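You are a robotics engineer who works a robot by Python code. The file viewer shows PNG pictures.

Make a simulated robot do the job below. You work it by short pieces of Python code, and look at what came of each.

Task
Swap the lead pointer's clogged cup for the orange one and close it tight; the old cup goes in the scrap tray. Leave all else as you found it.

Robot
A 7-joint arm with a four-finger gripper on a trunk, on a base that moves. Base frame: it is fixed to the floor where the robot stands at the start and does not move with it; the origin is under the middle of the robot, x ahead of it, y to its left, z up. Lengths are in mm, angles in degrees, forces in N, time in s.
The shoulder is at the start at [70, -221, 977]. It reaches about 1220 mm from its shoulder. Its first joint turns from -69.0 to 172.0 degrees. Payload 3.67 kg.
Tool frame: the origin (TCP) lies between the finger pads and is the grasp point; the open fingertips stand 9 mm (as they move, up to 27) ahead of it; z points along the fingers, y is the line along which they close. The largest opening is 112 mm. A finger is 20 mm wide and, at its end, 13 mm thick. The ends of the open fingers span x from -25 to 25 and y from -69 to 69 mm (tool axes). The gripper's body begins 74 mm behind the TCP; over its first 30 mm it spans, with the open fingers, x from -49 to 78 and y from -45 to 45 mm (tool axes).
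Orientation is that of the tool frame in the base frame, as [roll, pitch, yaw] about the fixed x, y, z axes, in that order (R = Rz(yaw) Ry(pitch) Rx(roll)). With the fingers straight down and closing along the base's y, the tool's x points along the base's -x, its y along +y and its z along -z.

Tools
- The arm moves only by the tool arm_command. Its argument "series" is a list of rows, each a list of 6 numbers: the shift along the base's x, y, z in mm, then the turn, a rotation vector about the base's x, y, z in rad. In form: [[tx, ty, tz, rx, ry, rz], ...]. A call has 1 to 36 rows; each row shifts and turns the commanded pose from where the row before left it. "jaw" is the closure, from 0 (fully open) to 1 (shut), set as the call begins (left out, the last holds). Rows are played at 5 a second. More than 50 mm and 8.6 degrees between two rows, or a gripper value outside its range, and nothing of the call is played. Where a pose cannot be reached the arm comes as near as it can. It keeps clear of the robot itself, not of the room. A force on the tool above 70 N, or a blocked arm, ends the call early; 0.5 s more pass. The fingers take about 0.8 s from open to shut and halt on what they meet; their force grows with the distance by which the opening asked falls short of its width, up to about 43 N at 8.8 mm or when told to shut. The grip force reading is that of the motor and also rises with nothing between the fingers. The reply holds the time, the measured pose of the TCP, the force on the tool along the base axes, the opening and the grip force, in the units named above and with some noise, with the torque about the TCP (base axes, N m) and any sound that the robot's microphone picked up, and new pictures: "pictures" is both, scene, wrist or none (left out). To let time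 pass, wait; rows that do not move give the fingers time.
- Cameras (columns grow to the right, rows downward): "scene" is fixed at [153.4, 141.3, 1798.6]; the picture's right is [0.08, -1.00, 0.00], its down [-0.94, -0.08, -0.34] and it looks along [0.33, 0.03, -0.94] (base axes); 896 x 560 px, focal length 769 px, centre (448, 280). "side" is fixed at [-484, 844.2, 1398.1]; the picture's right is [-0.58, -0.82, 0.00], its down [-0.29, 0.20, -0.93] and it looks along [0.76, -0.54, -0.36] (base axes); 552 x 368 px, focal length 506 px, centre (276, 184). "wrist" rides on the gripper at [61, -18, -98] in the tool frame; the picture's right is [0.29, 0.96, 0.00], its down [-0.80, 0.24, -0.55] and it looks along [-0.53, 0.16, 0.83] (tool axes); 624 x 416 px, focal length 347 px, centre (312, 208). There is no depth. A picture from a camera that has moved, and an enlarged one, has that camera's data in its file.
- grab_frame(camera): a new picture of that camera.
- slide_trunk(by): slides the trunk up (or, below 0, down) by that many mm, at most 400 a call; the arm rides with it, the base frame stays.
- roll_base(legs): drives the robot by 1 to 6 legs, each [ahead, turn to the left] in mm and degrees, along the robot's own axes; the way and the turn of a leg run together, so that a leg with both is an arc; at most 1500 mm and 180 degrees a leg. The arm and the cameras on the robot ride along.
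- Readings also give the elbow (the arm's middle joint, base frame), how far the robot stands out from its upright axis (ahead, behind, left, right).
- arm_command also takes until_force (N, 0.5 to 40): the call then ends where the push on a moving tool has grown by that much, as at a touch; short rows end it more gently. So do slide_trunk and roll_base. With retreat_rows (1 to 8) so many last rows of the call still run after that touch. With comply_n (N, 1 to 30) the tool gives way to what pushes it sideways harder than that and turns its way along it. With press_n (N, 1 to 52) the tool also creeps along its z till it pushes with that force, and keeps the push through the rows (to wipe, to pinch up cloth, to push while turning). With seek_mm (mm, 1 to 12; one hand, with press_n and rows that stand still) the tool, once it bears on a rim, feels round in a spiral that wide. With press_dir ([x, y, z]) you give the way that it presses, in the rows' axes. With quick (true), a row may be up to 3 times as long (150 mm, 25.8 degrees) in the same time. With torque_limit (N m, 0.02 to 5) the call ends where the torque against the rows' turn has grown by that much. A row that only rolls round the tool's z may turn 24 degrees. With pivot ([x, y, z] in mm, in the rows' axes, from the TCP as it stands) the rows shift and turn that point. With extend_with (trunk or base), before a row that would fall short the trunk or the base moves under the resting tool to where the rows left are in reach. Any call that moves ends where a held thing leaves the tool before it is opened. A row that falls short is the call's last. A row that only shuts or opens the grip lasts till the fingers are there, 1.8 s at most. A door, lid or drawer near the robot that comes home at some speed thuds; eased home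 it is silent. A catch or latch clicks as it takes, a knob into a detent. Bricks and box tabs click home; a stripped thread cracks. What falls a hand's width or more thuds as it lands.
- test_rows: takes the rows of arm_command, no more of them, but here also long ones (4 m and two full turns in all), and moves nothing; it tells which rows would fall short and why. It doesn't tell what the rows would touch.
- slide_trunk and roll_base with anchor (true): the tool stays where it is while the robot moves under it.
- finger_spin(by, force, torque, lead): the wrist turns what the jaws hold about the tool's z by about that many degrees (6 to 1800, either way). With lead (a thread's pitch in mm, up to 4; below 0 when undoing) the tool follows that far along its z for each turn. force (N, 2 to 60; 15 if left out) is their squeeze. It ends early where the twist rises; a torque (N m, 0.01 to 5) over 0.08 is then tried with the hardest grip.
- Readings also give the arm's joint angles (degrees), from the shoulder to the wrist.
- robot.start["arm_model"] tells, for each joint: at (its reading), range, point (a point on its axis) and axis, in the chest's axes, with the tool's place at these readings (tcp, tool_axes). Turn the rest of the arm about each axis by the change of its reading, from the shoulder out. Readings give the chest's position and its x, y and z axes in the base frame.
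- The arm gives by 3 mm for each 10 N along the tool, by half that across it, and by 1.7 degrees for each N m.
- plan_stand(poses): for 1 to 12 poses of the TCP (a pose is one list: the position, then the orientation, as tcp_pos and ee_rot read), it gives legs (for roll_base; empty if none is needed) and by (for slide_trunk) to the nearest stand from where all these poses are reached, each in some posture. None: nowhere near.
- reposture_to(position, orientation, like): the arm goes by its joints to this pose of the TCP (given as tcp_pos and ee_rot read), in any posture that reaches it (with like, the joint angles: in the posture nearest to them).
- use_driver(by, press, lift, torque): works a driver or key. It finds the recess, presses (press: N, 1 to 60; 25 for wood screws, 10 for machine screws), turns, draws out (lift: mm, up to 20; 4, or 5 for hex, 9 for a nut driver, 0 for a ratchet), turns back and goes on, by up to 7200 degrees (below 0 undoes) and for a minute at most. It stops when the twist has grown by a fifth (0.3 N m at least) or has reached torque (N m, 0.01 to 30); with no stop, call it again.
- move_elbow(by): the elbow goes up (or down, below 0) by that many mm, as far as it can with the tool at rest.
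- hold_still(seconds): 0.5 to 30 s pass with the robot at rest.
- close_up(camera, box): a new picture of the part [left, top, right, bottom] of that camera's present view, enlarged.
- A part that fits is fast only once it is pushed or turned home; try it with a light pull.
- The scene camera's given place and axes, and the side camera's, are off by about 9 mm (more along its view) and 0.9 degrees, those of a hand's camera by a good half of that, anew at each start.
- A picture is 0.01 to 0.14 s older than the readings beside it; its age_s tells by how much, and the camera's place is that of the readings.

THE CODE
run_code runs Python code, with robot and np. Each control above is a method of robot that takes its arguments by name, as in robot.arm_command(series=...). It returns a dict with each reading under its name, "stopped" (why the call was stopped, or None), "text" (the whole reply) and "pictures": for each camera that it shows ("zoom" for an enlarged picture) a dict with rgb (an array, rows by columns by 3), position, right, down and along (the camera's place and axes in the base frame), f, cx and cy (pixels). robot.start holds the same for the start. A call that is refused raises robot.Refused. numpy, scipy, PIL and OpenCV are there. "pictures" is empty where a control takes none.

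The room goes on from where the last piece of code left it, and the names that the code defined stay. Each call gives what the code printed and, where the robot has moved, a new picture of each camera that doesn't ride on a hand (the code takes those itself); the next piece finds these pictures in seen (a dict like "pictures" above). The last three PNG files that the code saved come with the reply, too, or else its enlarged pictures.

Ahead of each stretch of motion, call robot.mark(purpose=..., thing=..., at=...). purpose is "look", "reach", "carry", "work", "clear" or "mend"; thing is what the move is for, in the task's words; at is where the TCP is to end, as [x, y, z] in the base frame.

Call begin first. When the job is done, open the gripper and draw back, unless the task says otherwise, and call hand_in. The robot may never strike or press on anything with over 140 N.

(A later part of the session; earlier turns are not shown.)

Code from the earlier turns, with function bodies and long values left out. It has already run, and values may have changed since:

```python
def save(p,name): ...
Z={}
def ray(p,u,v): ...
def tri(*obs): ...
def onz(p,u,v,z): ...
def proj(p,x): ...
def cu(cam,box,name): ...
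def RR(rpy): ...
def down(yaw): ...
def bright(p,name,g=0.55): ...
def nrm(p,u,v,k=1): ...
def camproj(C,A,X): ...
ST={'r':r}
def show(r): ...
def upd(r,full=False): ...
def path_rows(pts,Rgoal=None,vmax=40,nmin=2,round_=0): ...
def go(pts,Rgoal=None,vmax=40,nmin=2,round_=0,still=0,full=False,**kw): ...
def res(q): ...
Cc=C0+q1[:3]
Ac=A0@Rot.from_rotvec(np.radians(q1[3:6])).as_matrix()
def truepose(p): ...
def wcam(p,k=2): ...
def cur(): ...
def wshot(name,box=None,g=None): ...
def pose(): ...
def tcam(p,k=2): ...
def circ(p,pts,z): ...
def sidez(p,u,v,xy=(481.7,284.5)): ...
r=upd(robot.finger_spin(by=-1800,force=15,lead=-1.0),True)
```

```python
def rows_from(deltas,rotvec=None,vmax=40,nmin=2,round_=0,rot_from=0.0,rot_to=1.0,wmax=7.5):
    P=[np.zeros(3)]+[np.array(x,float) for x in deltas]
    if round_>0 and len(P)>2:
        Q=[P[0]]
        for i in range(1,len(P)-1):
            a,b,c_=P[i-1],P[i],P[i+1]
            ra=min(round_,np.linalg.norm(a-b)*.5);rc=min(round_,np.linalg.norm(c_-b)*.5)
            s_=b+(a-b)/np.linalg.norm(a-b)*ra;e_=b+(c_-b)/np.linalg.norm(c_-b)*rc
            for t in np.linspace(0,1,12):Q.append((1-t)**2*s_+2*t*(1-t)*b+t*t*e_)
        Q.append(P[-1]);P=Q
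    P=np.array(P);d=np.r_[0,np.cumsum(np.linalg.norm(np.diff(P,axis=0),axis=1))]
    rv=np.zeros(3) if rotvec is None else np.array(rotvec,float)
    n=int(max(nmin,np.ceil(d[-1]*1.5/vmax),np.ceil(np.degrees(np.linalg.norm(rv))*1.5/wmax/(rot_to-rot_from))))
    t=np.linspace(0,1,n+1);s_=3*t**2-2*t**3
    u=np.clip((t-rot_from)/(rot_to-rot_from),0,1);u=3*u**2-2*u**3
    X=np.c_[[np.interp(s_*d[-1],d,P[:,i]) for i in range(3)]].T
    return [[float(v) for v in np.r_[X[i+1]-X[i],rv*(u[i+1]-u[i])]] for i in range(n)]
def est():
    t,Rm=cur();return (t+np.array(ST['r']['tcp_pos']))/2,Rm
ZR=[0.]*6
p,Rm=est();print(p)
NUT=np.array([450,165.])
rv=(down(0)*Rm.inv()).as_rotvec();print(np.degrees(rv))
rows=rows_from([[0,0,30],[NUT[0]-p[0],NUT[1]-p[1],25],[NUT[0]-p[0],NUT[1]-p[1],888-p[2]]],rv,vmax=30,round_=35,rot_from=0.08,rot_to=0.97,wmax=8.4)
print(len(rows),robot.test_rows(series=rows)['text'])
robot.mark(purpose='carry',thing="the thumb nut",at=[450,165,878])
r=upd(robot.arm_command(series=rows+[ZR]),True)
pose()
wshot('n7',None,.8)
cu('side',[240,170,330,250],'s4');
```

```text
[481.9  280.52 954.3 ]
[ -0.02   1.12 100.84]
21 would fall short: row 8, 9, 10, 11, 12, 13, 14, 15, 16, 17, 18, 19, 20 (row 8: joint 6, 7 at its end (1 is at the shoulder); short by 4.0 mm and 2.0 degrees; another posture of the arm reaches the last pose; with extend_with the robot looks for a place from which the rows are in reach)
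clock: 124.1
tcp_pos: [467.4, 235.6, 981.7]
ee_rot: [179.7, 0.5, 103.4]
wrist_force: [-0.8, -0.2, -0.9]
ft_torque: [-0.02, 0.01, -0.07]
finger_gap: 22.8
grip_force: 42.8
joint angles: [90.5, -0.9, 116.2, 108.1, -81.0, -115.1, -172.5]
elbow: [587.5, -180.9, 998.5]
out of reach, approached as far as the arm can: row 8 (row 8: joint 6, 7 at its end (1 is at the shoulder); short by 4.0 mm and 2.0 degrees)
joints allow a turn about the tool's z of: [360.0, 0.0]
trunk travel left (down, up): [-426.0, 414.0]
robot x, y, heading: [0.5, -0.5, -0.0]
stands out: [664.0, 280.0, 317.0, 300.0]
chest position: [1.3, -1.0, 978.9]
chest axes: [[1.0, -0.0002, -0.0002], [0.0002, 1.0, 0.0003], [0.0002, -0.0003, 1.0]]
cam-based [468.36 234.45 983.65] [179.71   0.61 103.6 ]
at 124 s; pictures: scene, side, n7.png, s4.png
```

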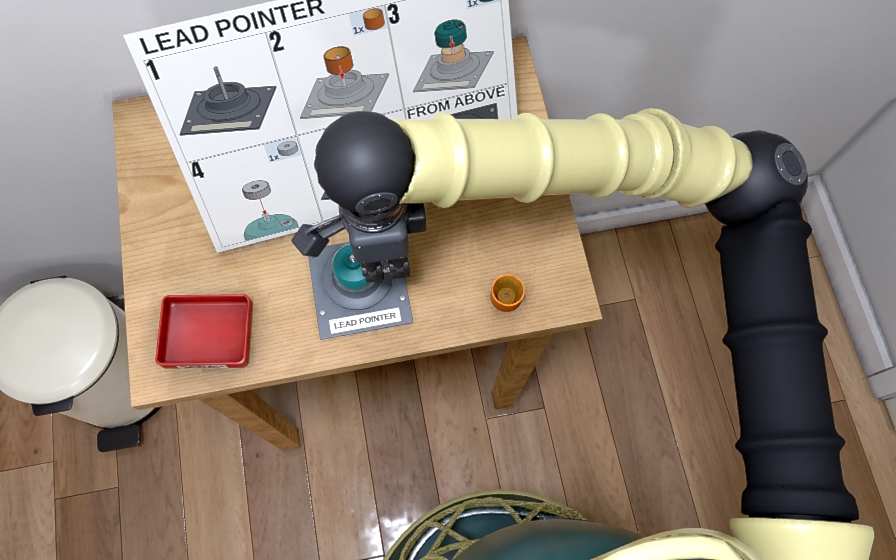

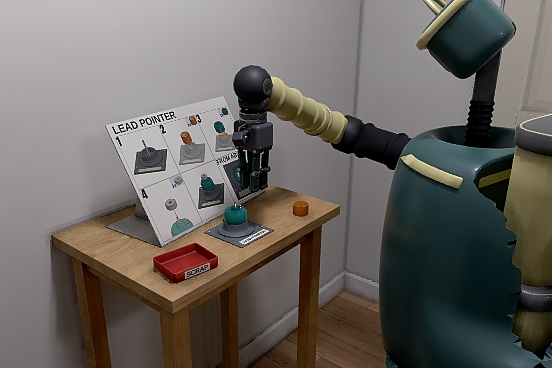

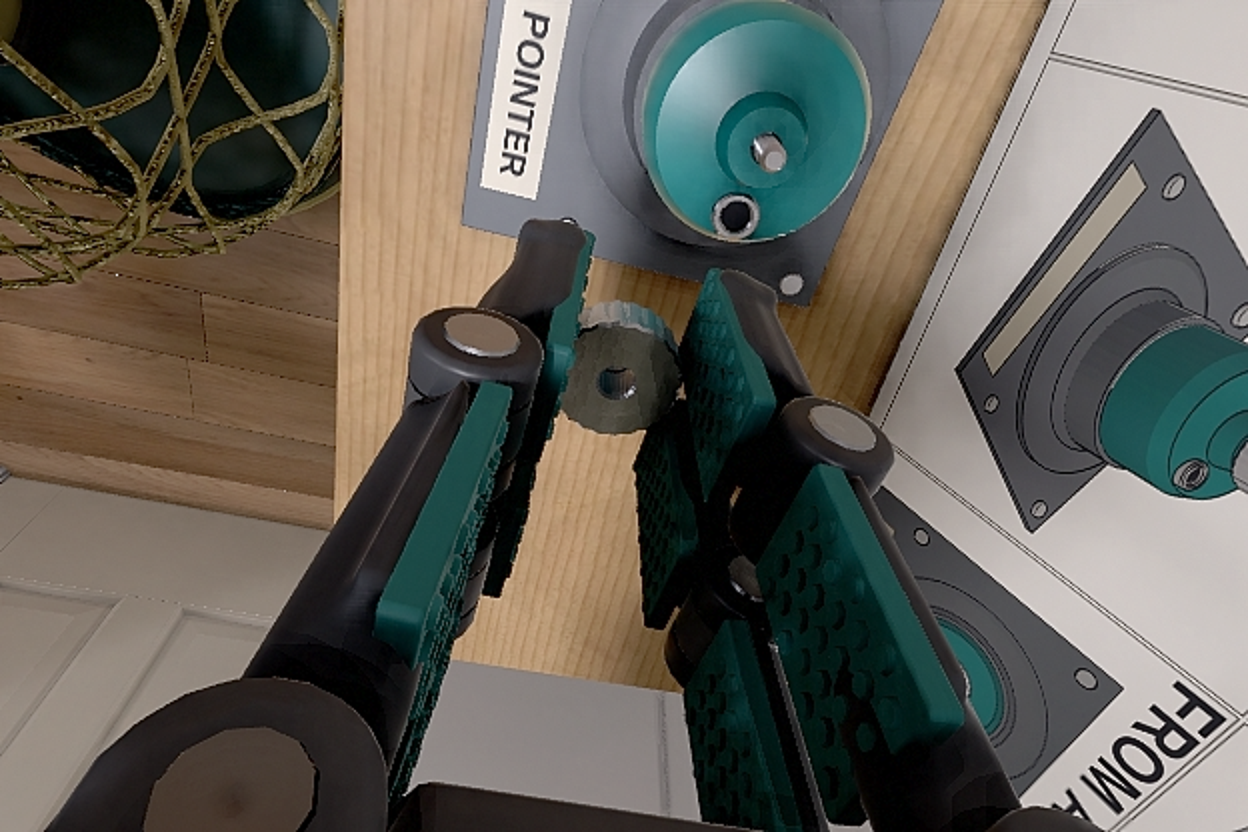

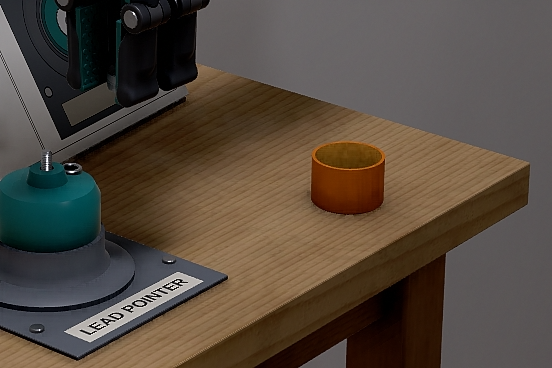

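```python
def eerot(yaw): return RR([180,0,yaw])
def run(rows,full=False,**kw):
    t=robot.test_rows(series=rows)['text']
    if 'every row is in reach' not in t: 
        print('NOT RUN:',t);return None
    r=upd(robot.arm_command(series=rows,**kw),full)
    if not full: print('  joints',r['joint angles'],'elbow',r['elbow'],'meanF',r.get('mean force'),{k:v for k,v in r.items() if 'sound' in k or 'hear' in k})
    return r
p,Rm=est();print(p)
rv=(eerot(-30)*Rm.inv()).as_rotvec();print(np.degrees(rv))
d=np.r_[NUT,0]-p*[1,1,0]
n=18;t=np.linspace(0,1,n+1)
sx=np.clip(t/0.75,0,1);sx=3*sx**2-2*sx**3
sz=np.clip((t-.3)/0.7,0,1);sz=3*sz**2-2*sz**3
wr=np.minimum(1,np.minimum((np.arange(n)+1)/2,(n-np.arange(n))/2.5));wr/=wr.sum()
rows=[[float(v) for v in np.r_[d[:2]*(sx[i+1]-sx[i]),(895-p[2])*(sz[i+1]-sz[i]),rv*wr[i]]] for i in range(n)]
print(np.degrees(np.linalg.norm(rv))*wr.max())
print(robot.test_rows(series=rows))
```

```text
[467.88 235.02 982.67]
[   0.76   -0.4  -133.6 ]
7.999916909772598
{'stopped': None, 'text': 'every row is in reach', 'every row is in reach': '', 'pictures': {}}
at 124 s; pictures: scene, side
```

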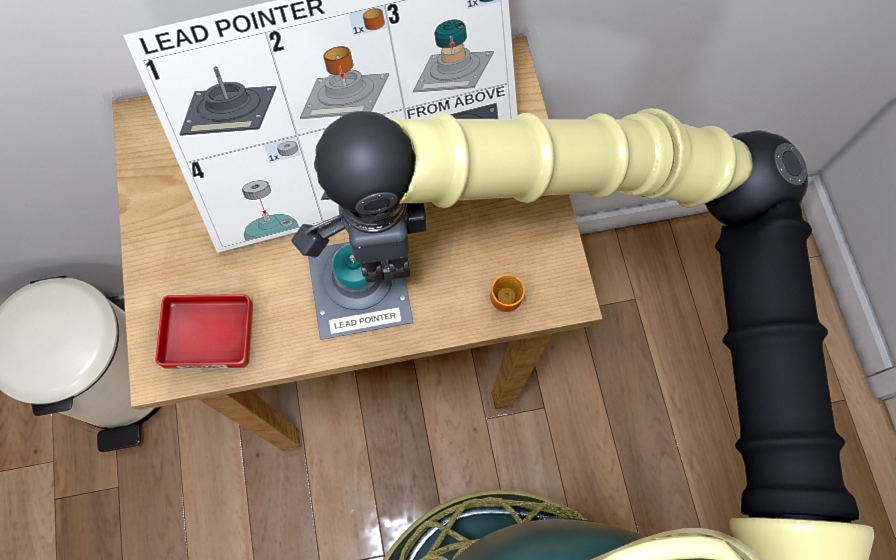

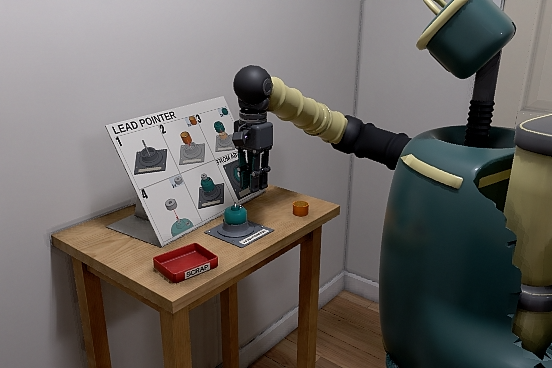

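```python
robot.mark(purpose='carry',thing="the thumb nut",at=[450,165,878])
r=run(rows)
pose()
wshot('n8',None,.8)
cu('side',[240,170,330,250],'s4');
```

```text
t 128.3 tcp [450.7, 165.5, 895.1] rot [179.8, -0.1, -29.9] F [0.0, 0.6, -0.8] T [0.0, -0.01, 0.01] gap 22.8 grip 43.1 stopped None
  joints [116.0, 12.6, 84.8, 120.3, -67.2, -78.5, -45.9] elbow [534.5, -296.4, 1201.5] meanF None {}
cam-based [451.68 166.37 895.04] [179.6    0.01 -29.85]
at 128 s; pictures: scene, side, n8.png, s4.png
```

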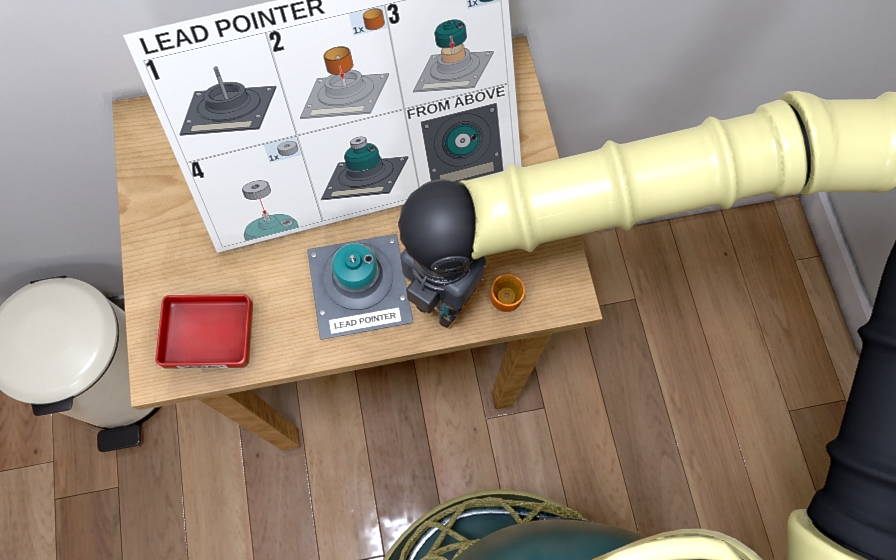

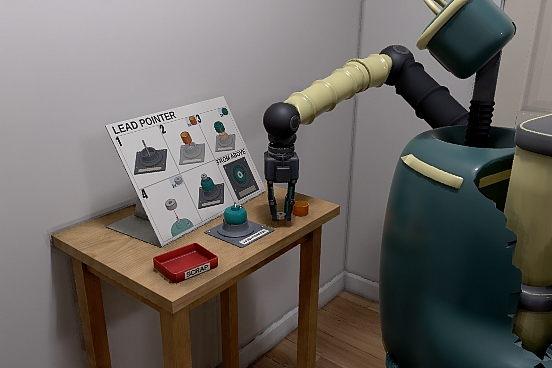

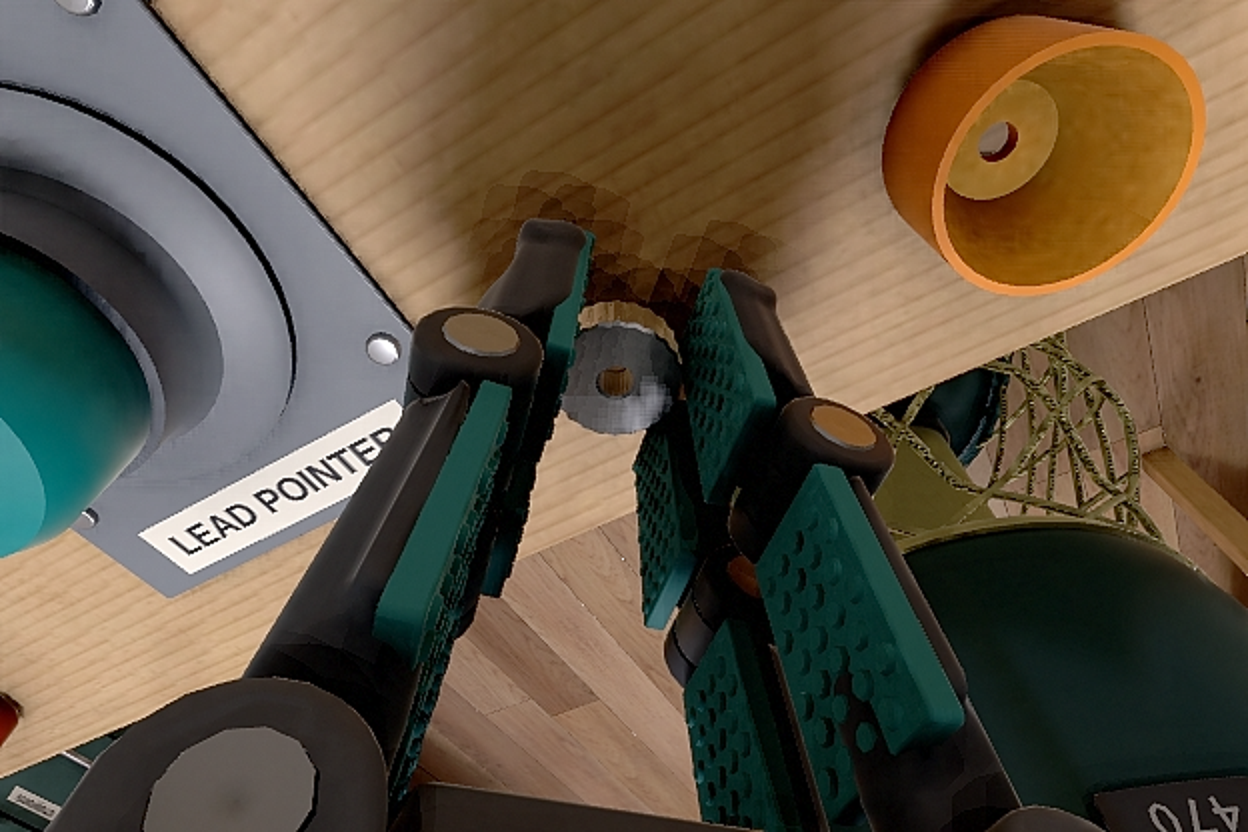

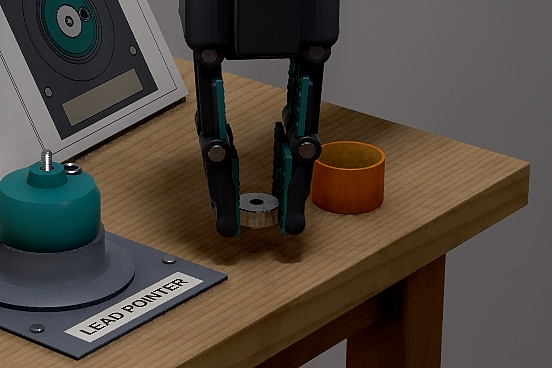

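```python
e=Z['e'];s4=Z['s4']
print('tip',sidez(s4,46,152),'boss top',sidez(s4,46.5,168))
for n,u,v in [('wall top L',180,133),('wall top R',326,131),('ring top L',176,181),('ring top R',332,179),('lid top L',187,115),('flange',135,246)]:
    X=sidez(e,u,v);print(n,X,np.linalg.norm(X[:2]-[481.7,284.5]))
rows=[[0,0,-z,0,0,0] for z in [4,5,3,2,1,1,1,1,1,1,1,1]]
r=run(rows,full=True,until_force=3)
pose()
```

```text
tip [481.6  284.33 926.29] boss top [481.6  284.33 917.25]
wall top L [494.75 308.33 901.74] 27.168827531098756
wall top R [467.07 260.65 900.42] 27.978790505457965
ring top L [495.77 310.32 881.91] 29.407552717571253
ring top R [466.04 259.08 880.34] 29.85624744116197
lid top L [493.41 305.76 908.99] 24.272770118425026
flange [503.11 325.21 855.76] 45.996290691286
clock: 130.1
tcp_pos: [451.6, 164.5, 881.0]
ee_rot: [179.8, -0.1, -29.9]
wrist_force: [-0.3, 0.0, 0.8]
ft_torque: [0.03, 0.0, -0.03]
finger_gap: 22.8
grip_force: 42.7
joint angles: [115.1, 12.5, 84.0, 120.8, -68.5, -77.9, -45.5]
elbow: [536.0, -296.0, 1190.2]
joints allow a turn about the tool's z of: [270.0, -130.0]
trunk travel left (down, up): [-426.0, 414.0]
robot x, y, heading: [0.5, -0.5, -0.0]
stands out: [627.0, 280.0, 300.0, 377.0]
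chest position: [-0.7, -0.1, 978.2]
chest axes: [[1.0, 0.0, -0.0002], [0.0, 1.0, 0.0002], [0.0002, -0.0002, 1.0]]
stopped in row 6: the force on the tool changed by as much as was asked; the commanded pose now lies on the row's line, as far along as the tool got
cam-based [451.35 165.58 881.16] [179.56   0.02 -29.91]
at 130 s; pictures: scene, side
```

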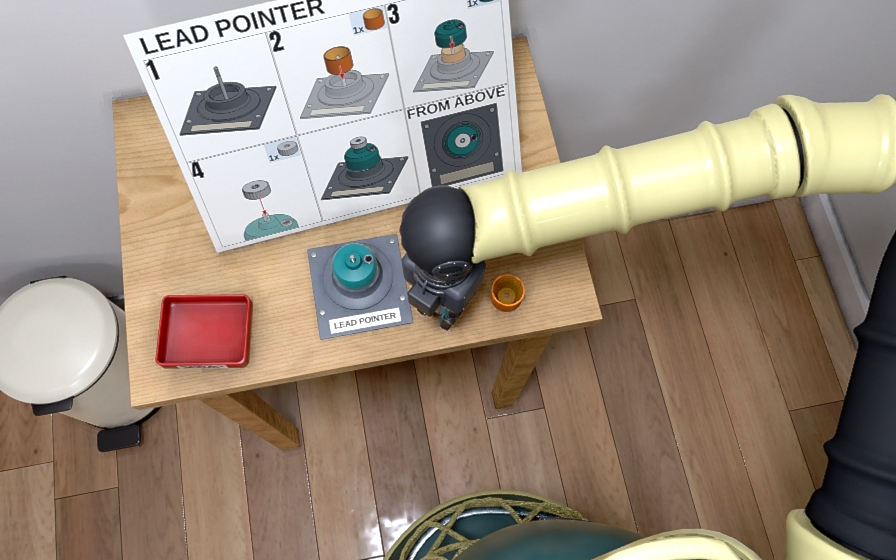

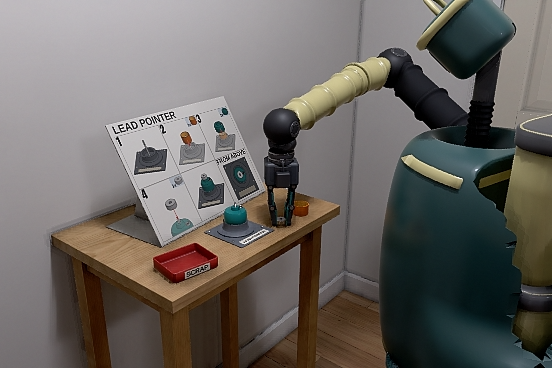

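```python
NUT_TCP=est()[0];print(NUT_TCP)
p=cu('side',[262,205,304,233],'s5');bright(p,'s5.png',.6)
p=cu('side',[214,196,259,226],'s6');bright(p,'s6.png',.6)
wshot('n9',[190,60,430,260],.8);
```

```text
[451.48 165.04 881.08]
at 130 s; pictures: s5.png, s6.png, n9.png
```

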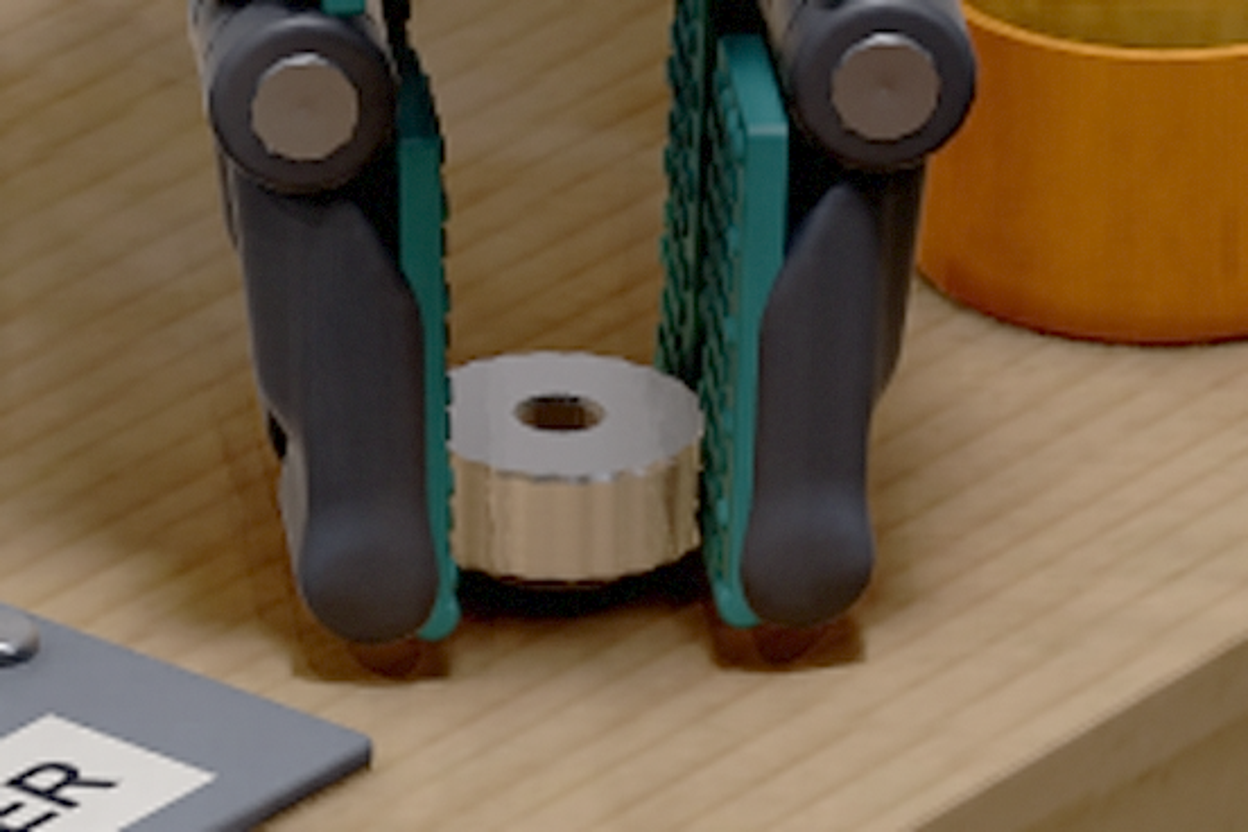

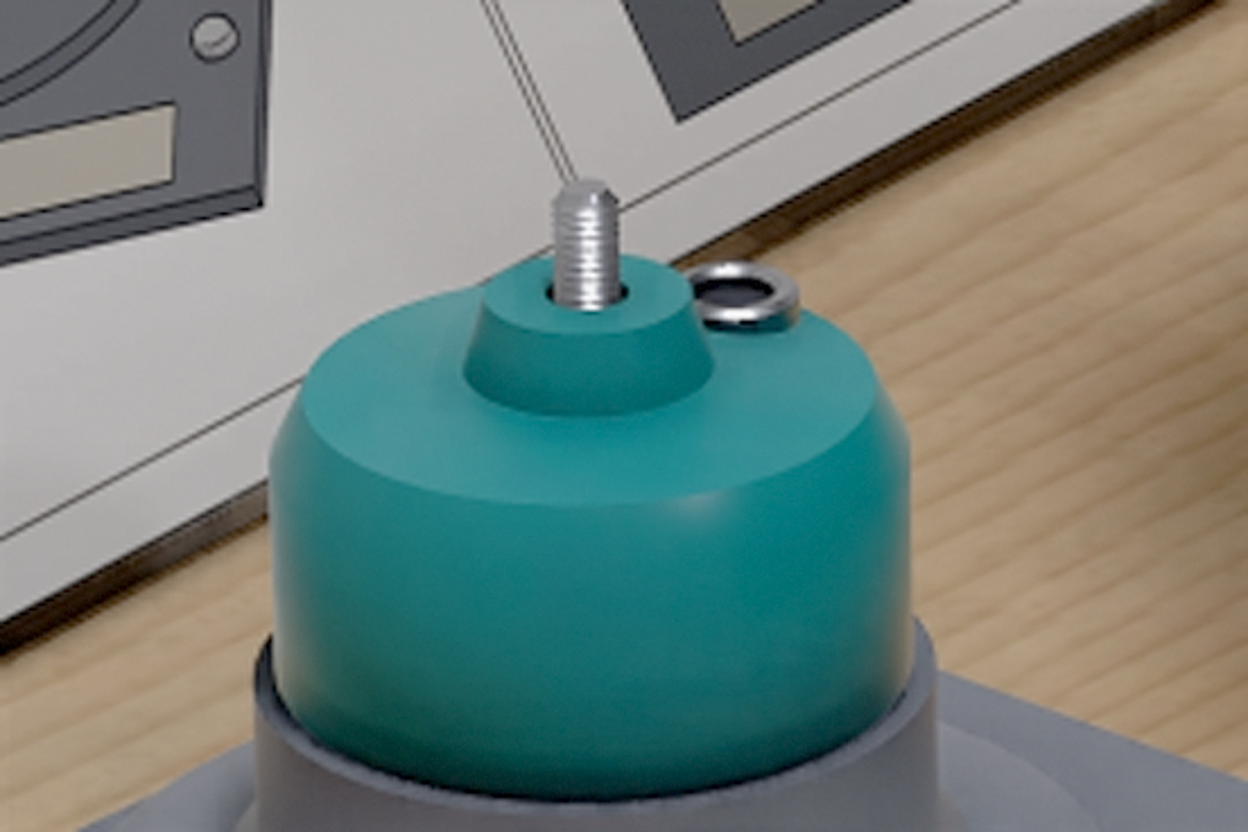

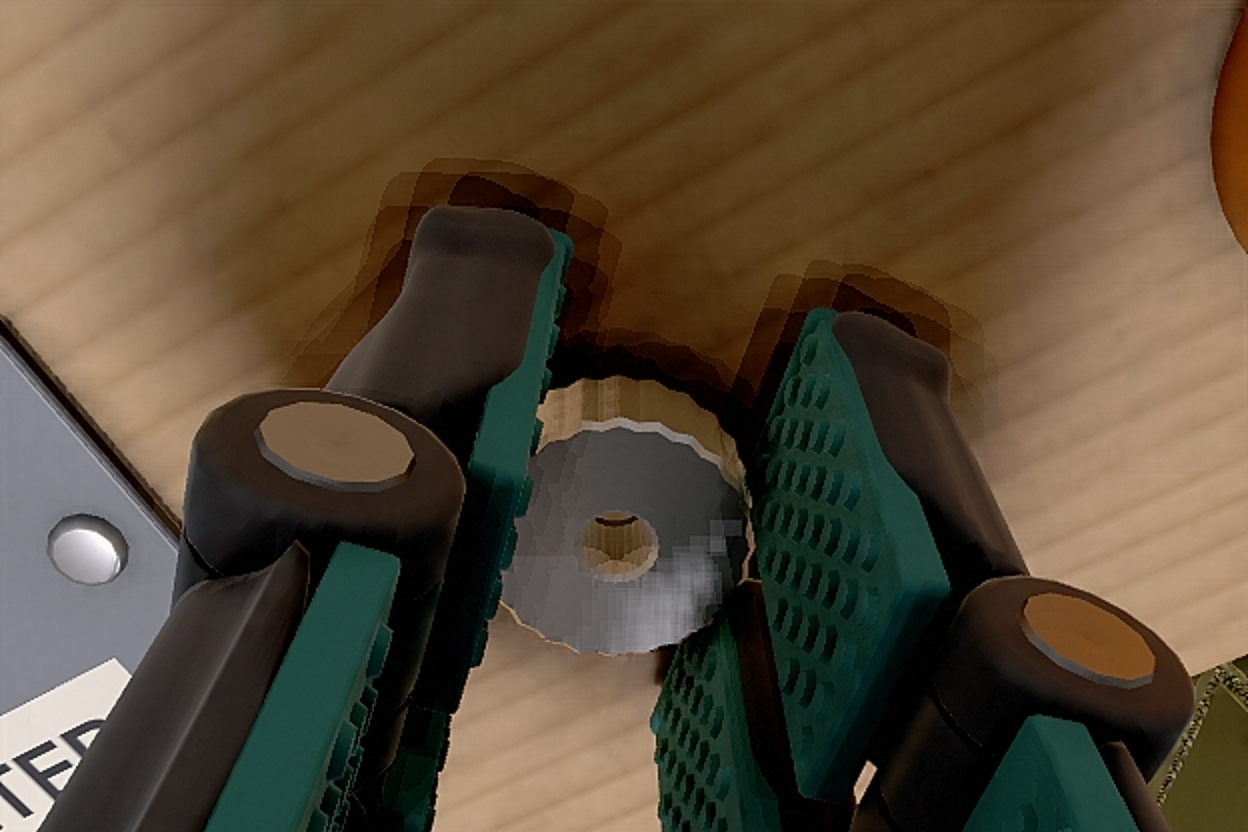

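```python
AX=np.array([481.8,280.2])
J=lambda g:float(1-g/112.)
robot.mark(purpose='clear',thing="the thumb nut",at=[451,165,900])
r=upd(robot.arm_command(series=[ZR],jaw=J(38)))
wshot('n10',[190,60,430,260],.8)
p,Rm=est()
robot.mark(purpose='reach',thing="the lead pointer's green lid",at=[481.8,280.2,935])
d=np.r_[AX-p[:2],0]
rows=rows_from([[0,0,975-p[2]],d+[0,0,975-p[2]],d+[0,0,935-p[2]]],(eerot(-30)*Rm.inv()).as_rotvec()*0,vmax=35,round_=45)
r=run(rows+[ZR],jaw=J(72))
pose()
wshot('l1',[150,20,480,240],.7)
p=cu('side',[200,180,305,250],'s5');bright(p,'s5.png',.6)
```

```text
t 130.7 tcp [450.9, 162.8, 881.1] rot [179.8, -0.1, -29.9] F [-0.6, 0.2, -0.4] T [0.02, 0.01, 0.0] gap 38.0 grip 0.2 stopped None
t 132.9 tcp [481.4, 282.6, 935.1] rot [179.5, -0.1, -29.9] F [0.2, 0.2, -0.9] T [0.02, -0.01, 0.03] gap 72.1 grip 0.1 stopped None
  joints [117.5, 0.7, 86.6, 103.7, -63.6, -81.5, -50.1] elbow [532.8, -191.3, 1214.8] meanF None {}
cam-based [481.14 282.15 934.67] [179.43  -0.01 -29.71]
at 133 s; pictures: scene, side, n10.png, l1.png, s5.png
```

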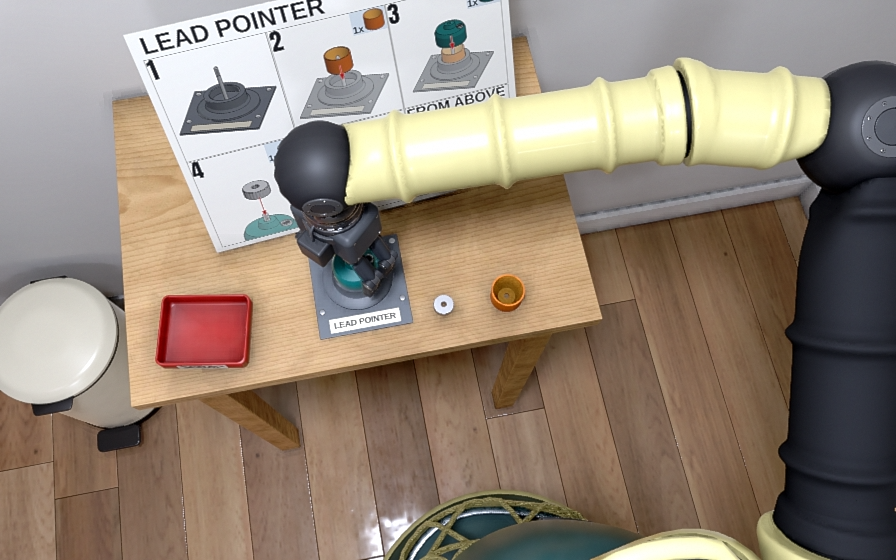

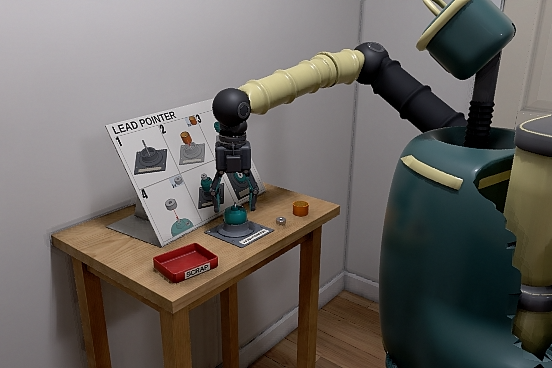

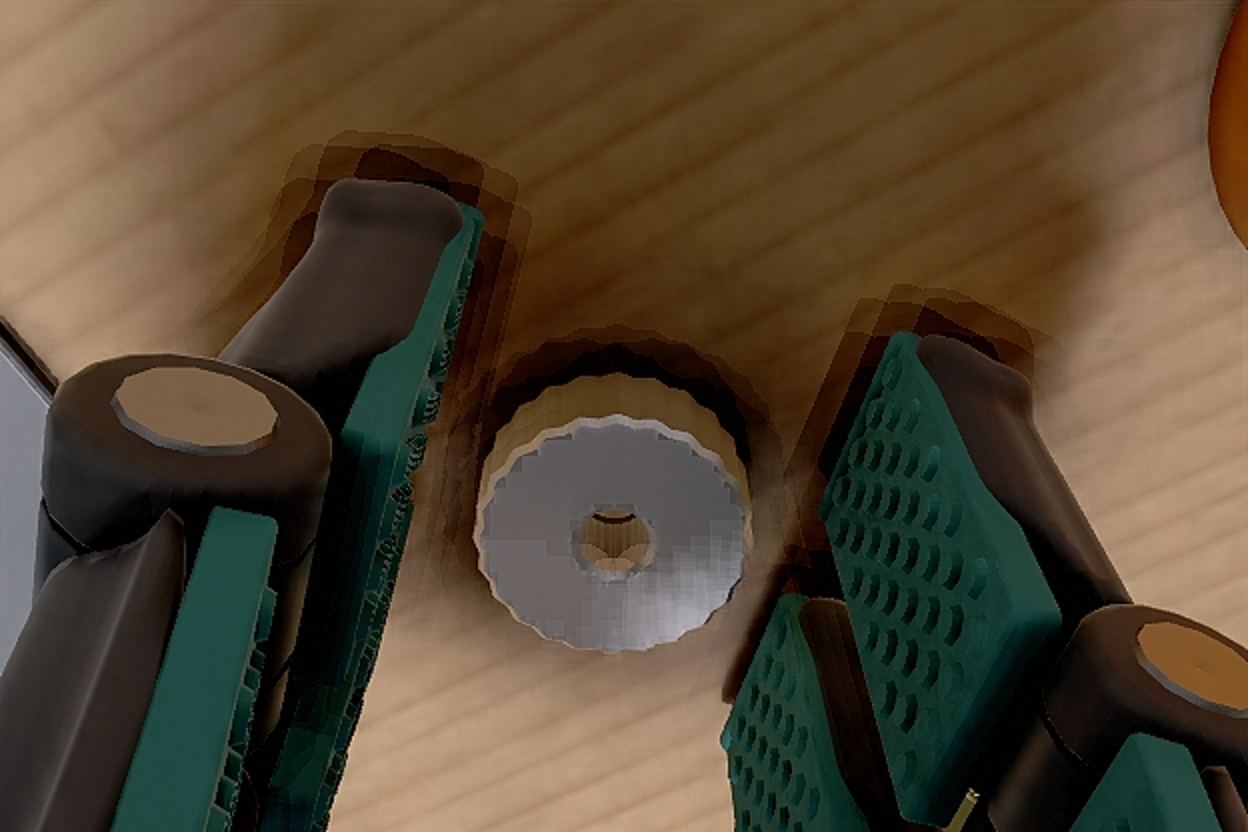

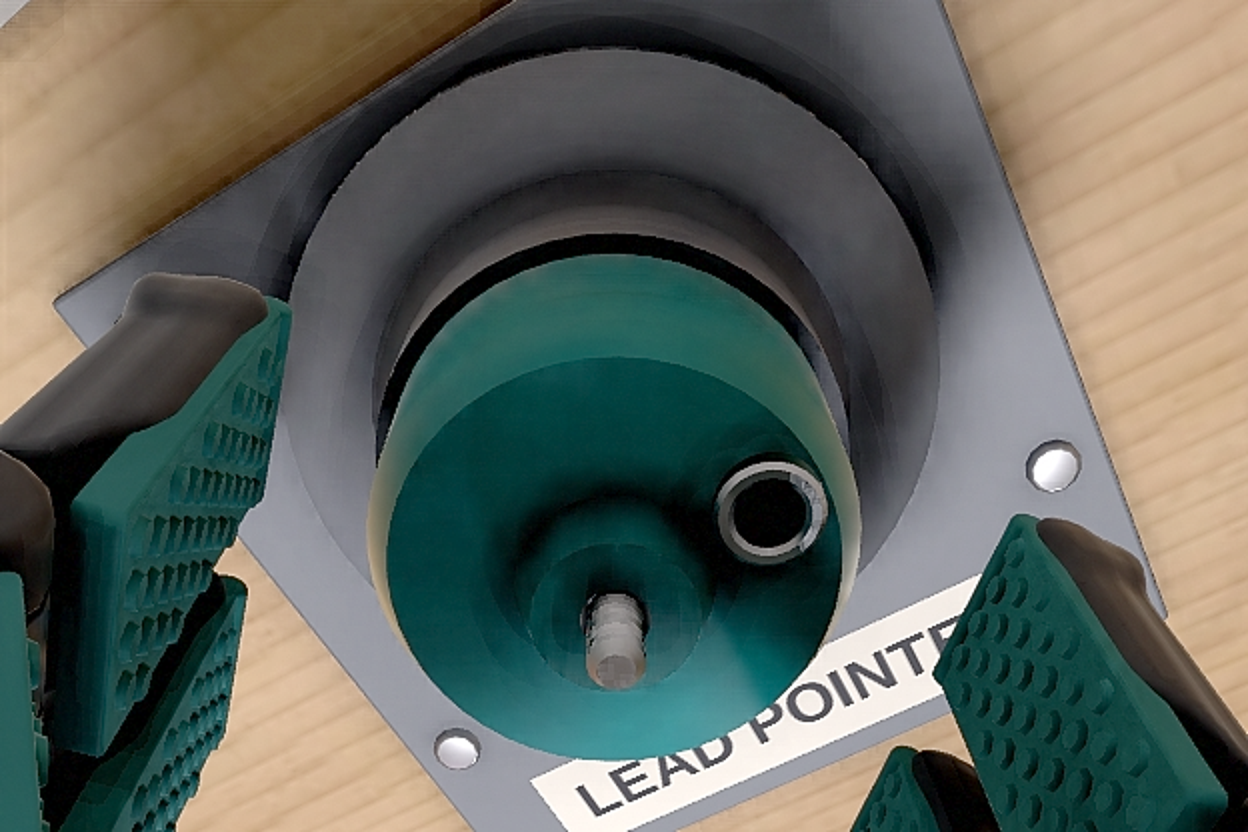

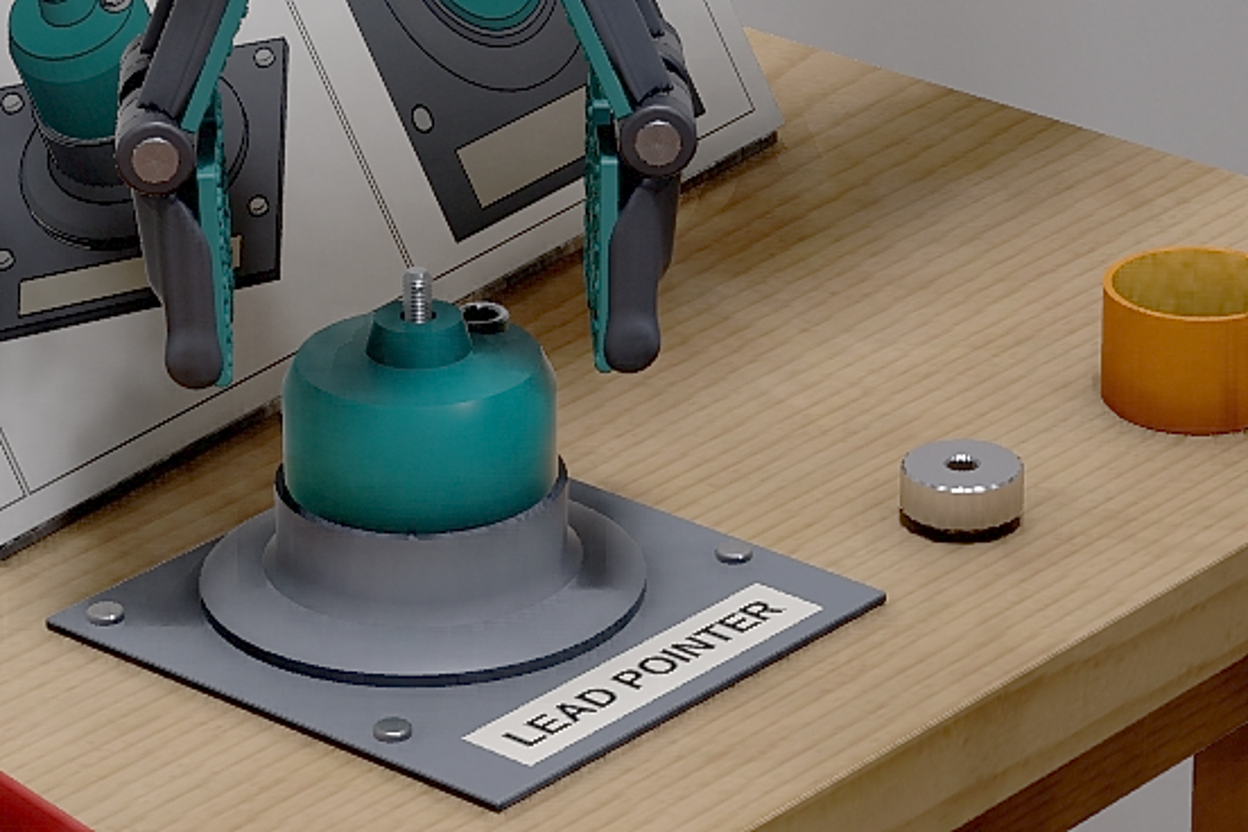

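```python
T=tcam(Z['l1'])
print('tip',[onz(T,615,671,z) for z in (12,13,14)])
print('hole',[onz(T,615,620,z) for z in (21,22,23)])
pts=[(615,357),(387,570),(440,440),(520,378),(720,385),(840,580),(615,759),(450,690),(780,690)]
for z in (29,31,33): print(z,circ(Z['l1'],pts,z))
pts=[(615,46),(292,290),(380,137),(500,63),(760,75),(880,175),(940,350)]
for z in (80,82,84): print(z,circ(Z['l1'],pts,z))
T=tcam(Z['n10']);print('nut after release',onz(T,613.5,543,19.8))
```

```text
tip [array([ 1.85,  0.89, 12.  ]), array([ 1.23,  1.09, 13.  ]), array([ 0.61,  1.3 , 14.  ])]
hole [array([ 2.4 ,  0.93, 21.  ]), array([ 1.84,  1.12, 22.  ]), array([ 1.27,  1.31, 23.  ])]
29 (array([3.07, 1.  ]), np.float64(49.1240977727915), np.float64(0.457406059425999))
31 (array([2.01, 1.36]), np.float64(49.90087271329537), np.float64(0.46463879408586806))
33 (array([0.96, 1.72]), np.float64(50.67764765379923), np.float64(0.47187152874577976))
80 (array([2.82, 1.83]), np.float64(92.28161966002864), np.float64(0.25275098010370556))
82 (array([2.07, 2.1 ]), np.float64(93.32151689934614), np.float64(0.2555991642536668))
84 (array([1.32, 2.36]), np.float64(94.36141413866373), np.float64(0.2584473484034717))
nut after release [-0.4  -0.42 19.8 ]
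at 133 s; pictures: none, as the robot has not moved
```

```python
O=np.array([-0.4,-0.4])
p,Rm=est()
Rm2=RR(ST['r']['ee_rot'])
rv=((eerot(-30)*Rm.inv()).as_rotvec()+(eerot(-30)*Rm2.inv()).as_rotvec())/2;rv[2]=0
robot.mark(purpose='reach',thing="the lead pointer's green lid",at=[482,280.2,906.5])
r=run(rows_from([[0.72,-2.15,906.5-p[2]]],rv,vmax=12))
pose()
wshot('l2',[150,60,480,280],.7)
r=upd(robot.arm_command(series=[ZR]*5,jaw=J(50.5)));print(r.get('mean force'))
pose()
wshot('l3',[150,60,480,280],.7)
p=cu('side',[200,180,275,240],'s5');bright(p,'s5.png',.6)
```

```text
t 134.0 tcp [482.4, 278.8, 906.4] rot [-179.7, -0.1, -29.8] F [1.1, 0.2, -0.2] T [0.01, -0.01, 0.01] gap 72.1 grip 0.1 stopped None
  joints [116.0, 0.9, 84.8, 105.6, -66.2, -78.9, -49.0] elbow [538.3, -191.8, 1204.8] meanF None {}
cam-based [481.58 279.4  906.78] [-179.76   -0.04  -29.78]
t 135.6 tcp [482.9, 278.6, 906.8] rot [-179.7, -0.1, -29.9] F [0.2, 0.3, 0.5] T [0.0, -0.03, 0.02] gap 54.1 grip 13.5 stopped None
[-0.26, -0.12, 0.07]
cam-based [482.04 279.22 907.11] [-179.76   -0.02  -29.78]
at 136 s; pictures: scene, side, l2.png, l3.png, s5.png
```

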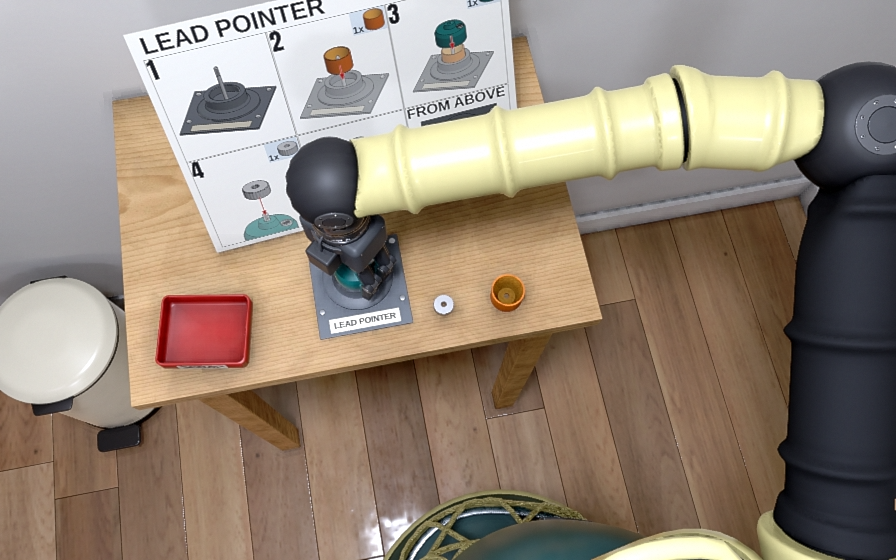

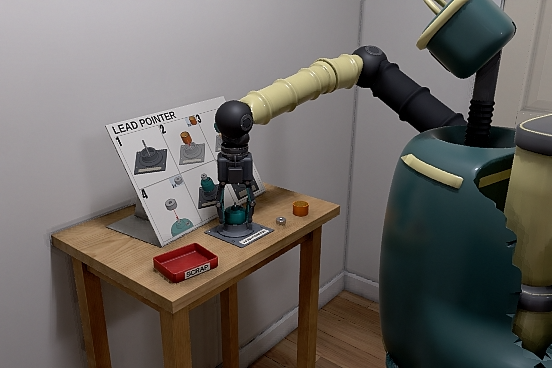

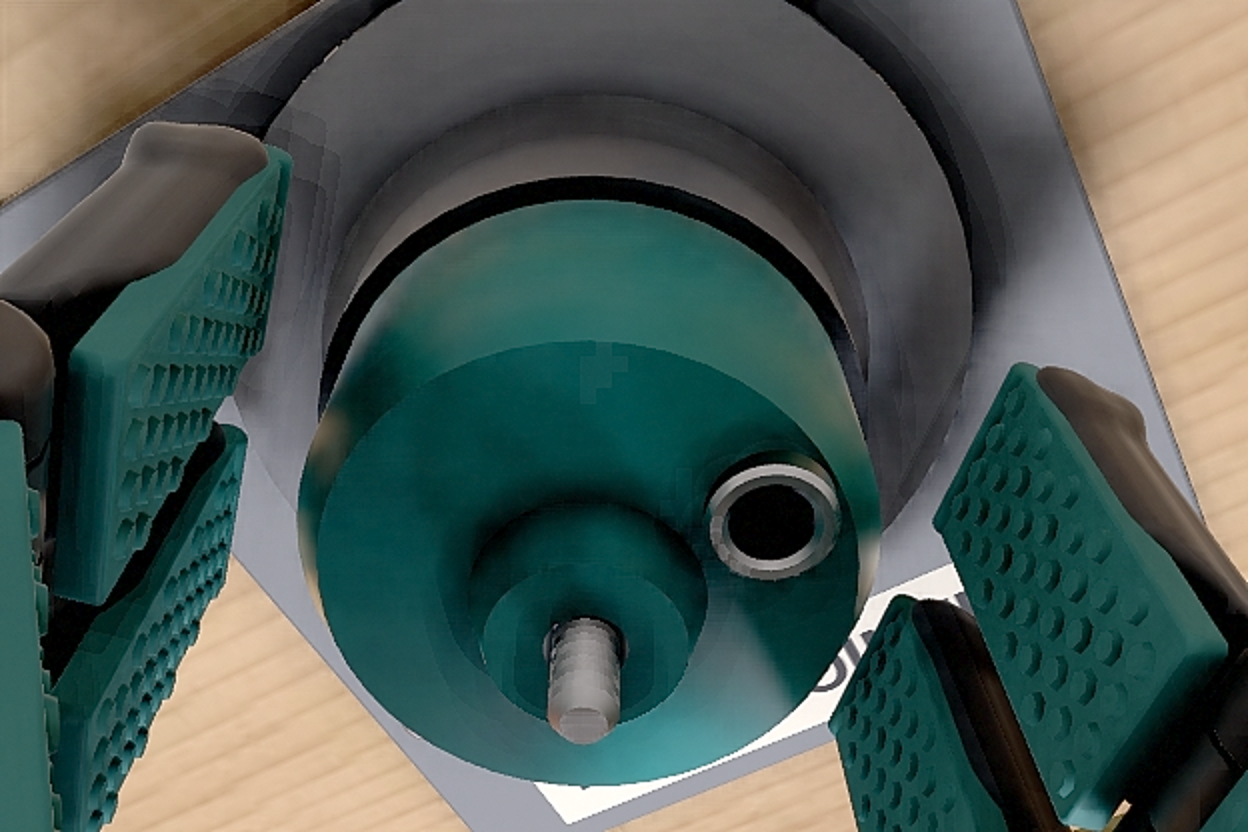

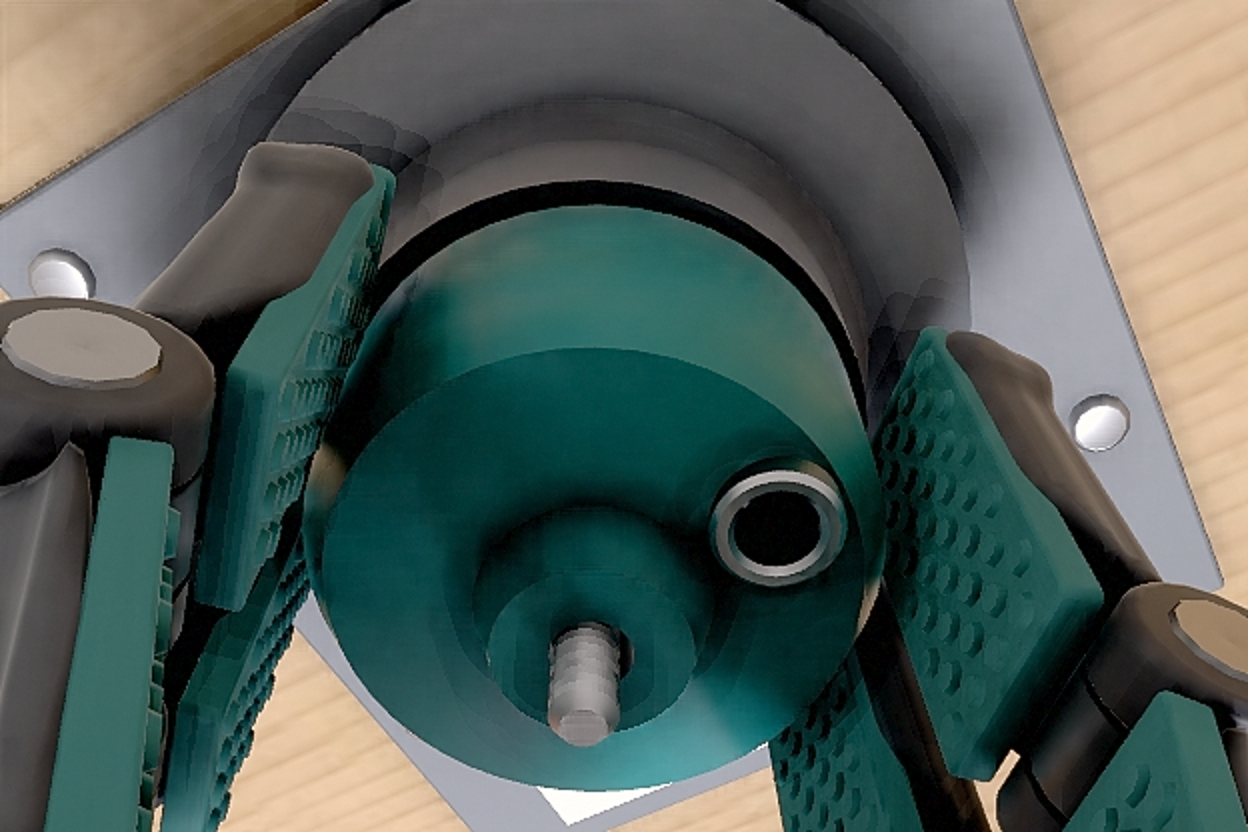

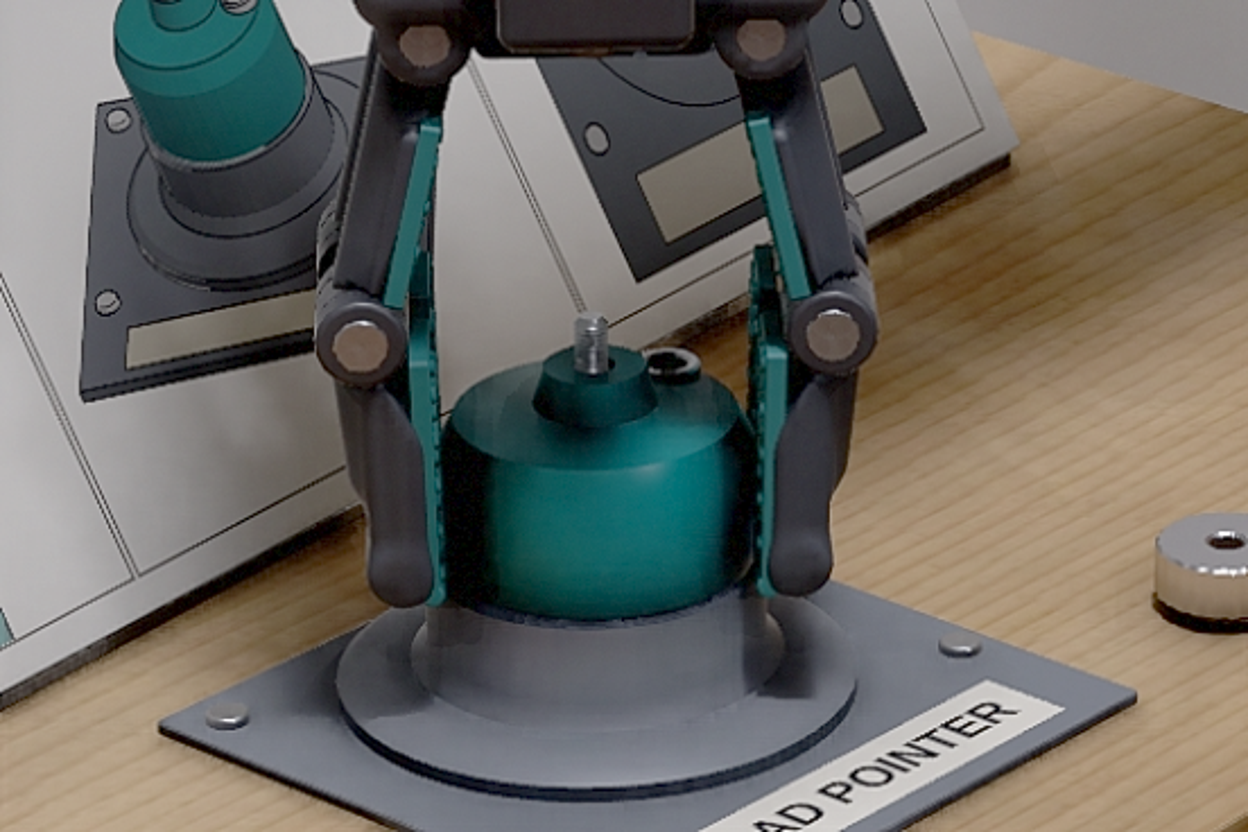

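```python
LID_TCP=est()[0];print(LID_TCP)
robot.mark(purpose='carry',thing="the green lid",at=[530,160,878])
rows=[[0.3,0.5,2,0,0,0]]+[[0,0,z,0,0,0] for z in [5,10,15,15,11,4]]
r=run(rows,until_force=10)
pose()
wshot('l4',None,.7)
p=cu('side',[195,170,285,245],'s5');bright(p,'s5.png',.6)
```

```text
[482.47 278.91 906.95]
t 138.7 tcp [483.0, 280.3, 969.2] rot [-179.7, -0.1, -29.9] F [-0.1, 0.5, -1.4] T [-0.02, 0.03, 0.02] gap 54.1 grip 12.5 stopped None
  joints [118.6, 1.5, 88.8, 102.8, -62.4, -83.4, -50.7] elbow [527.1, -197.0, 1224.8] meanF None {}
cam-based [483.02 279.84 968.5 ] [-179.68   -0.    -29.87]
at 139 s; pictures: scene, side, l4.png, s5.png
```

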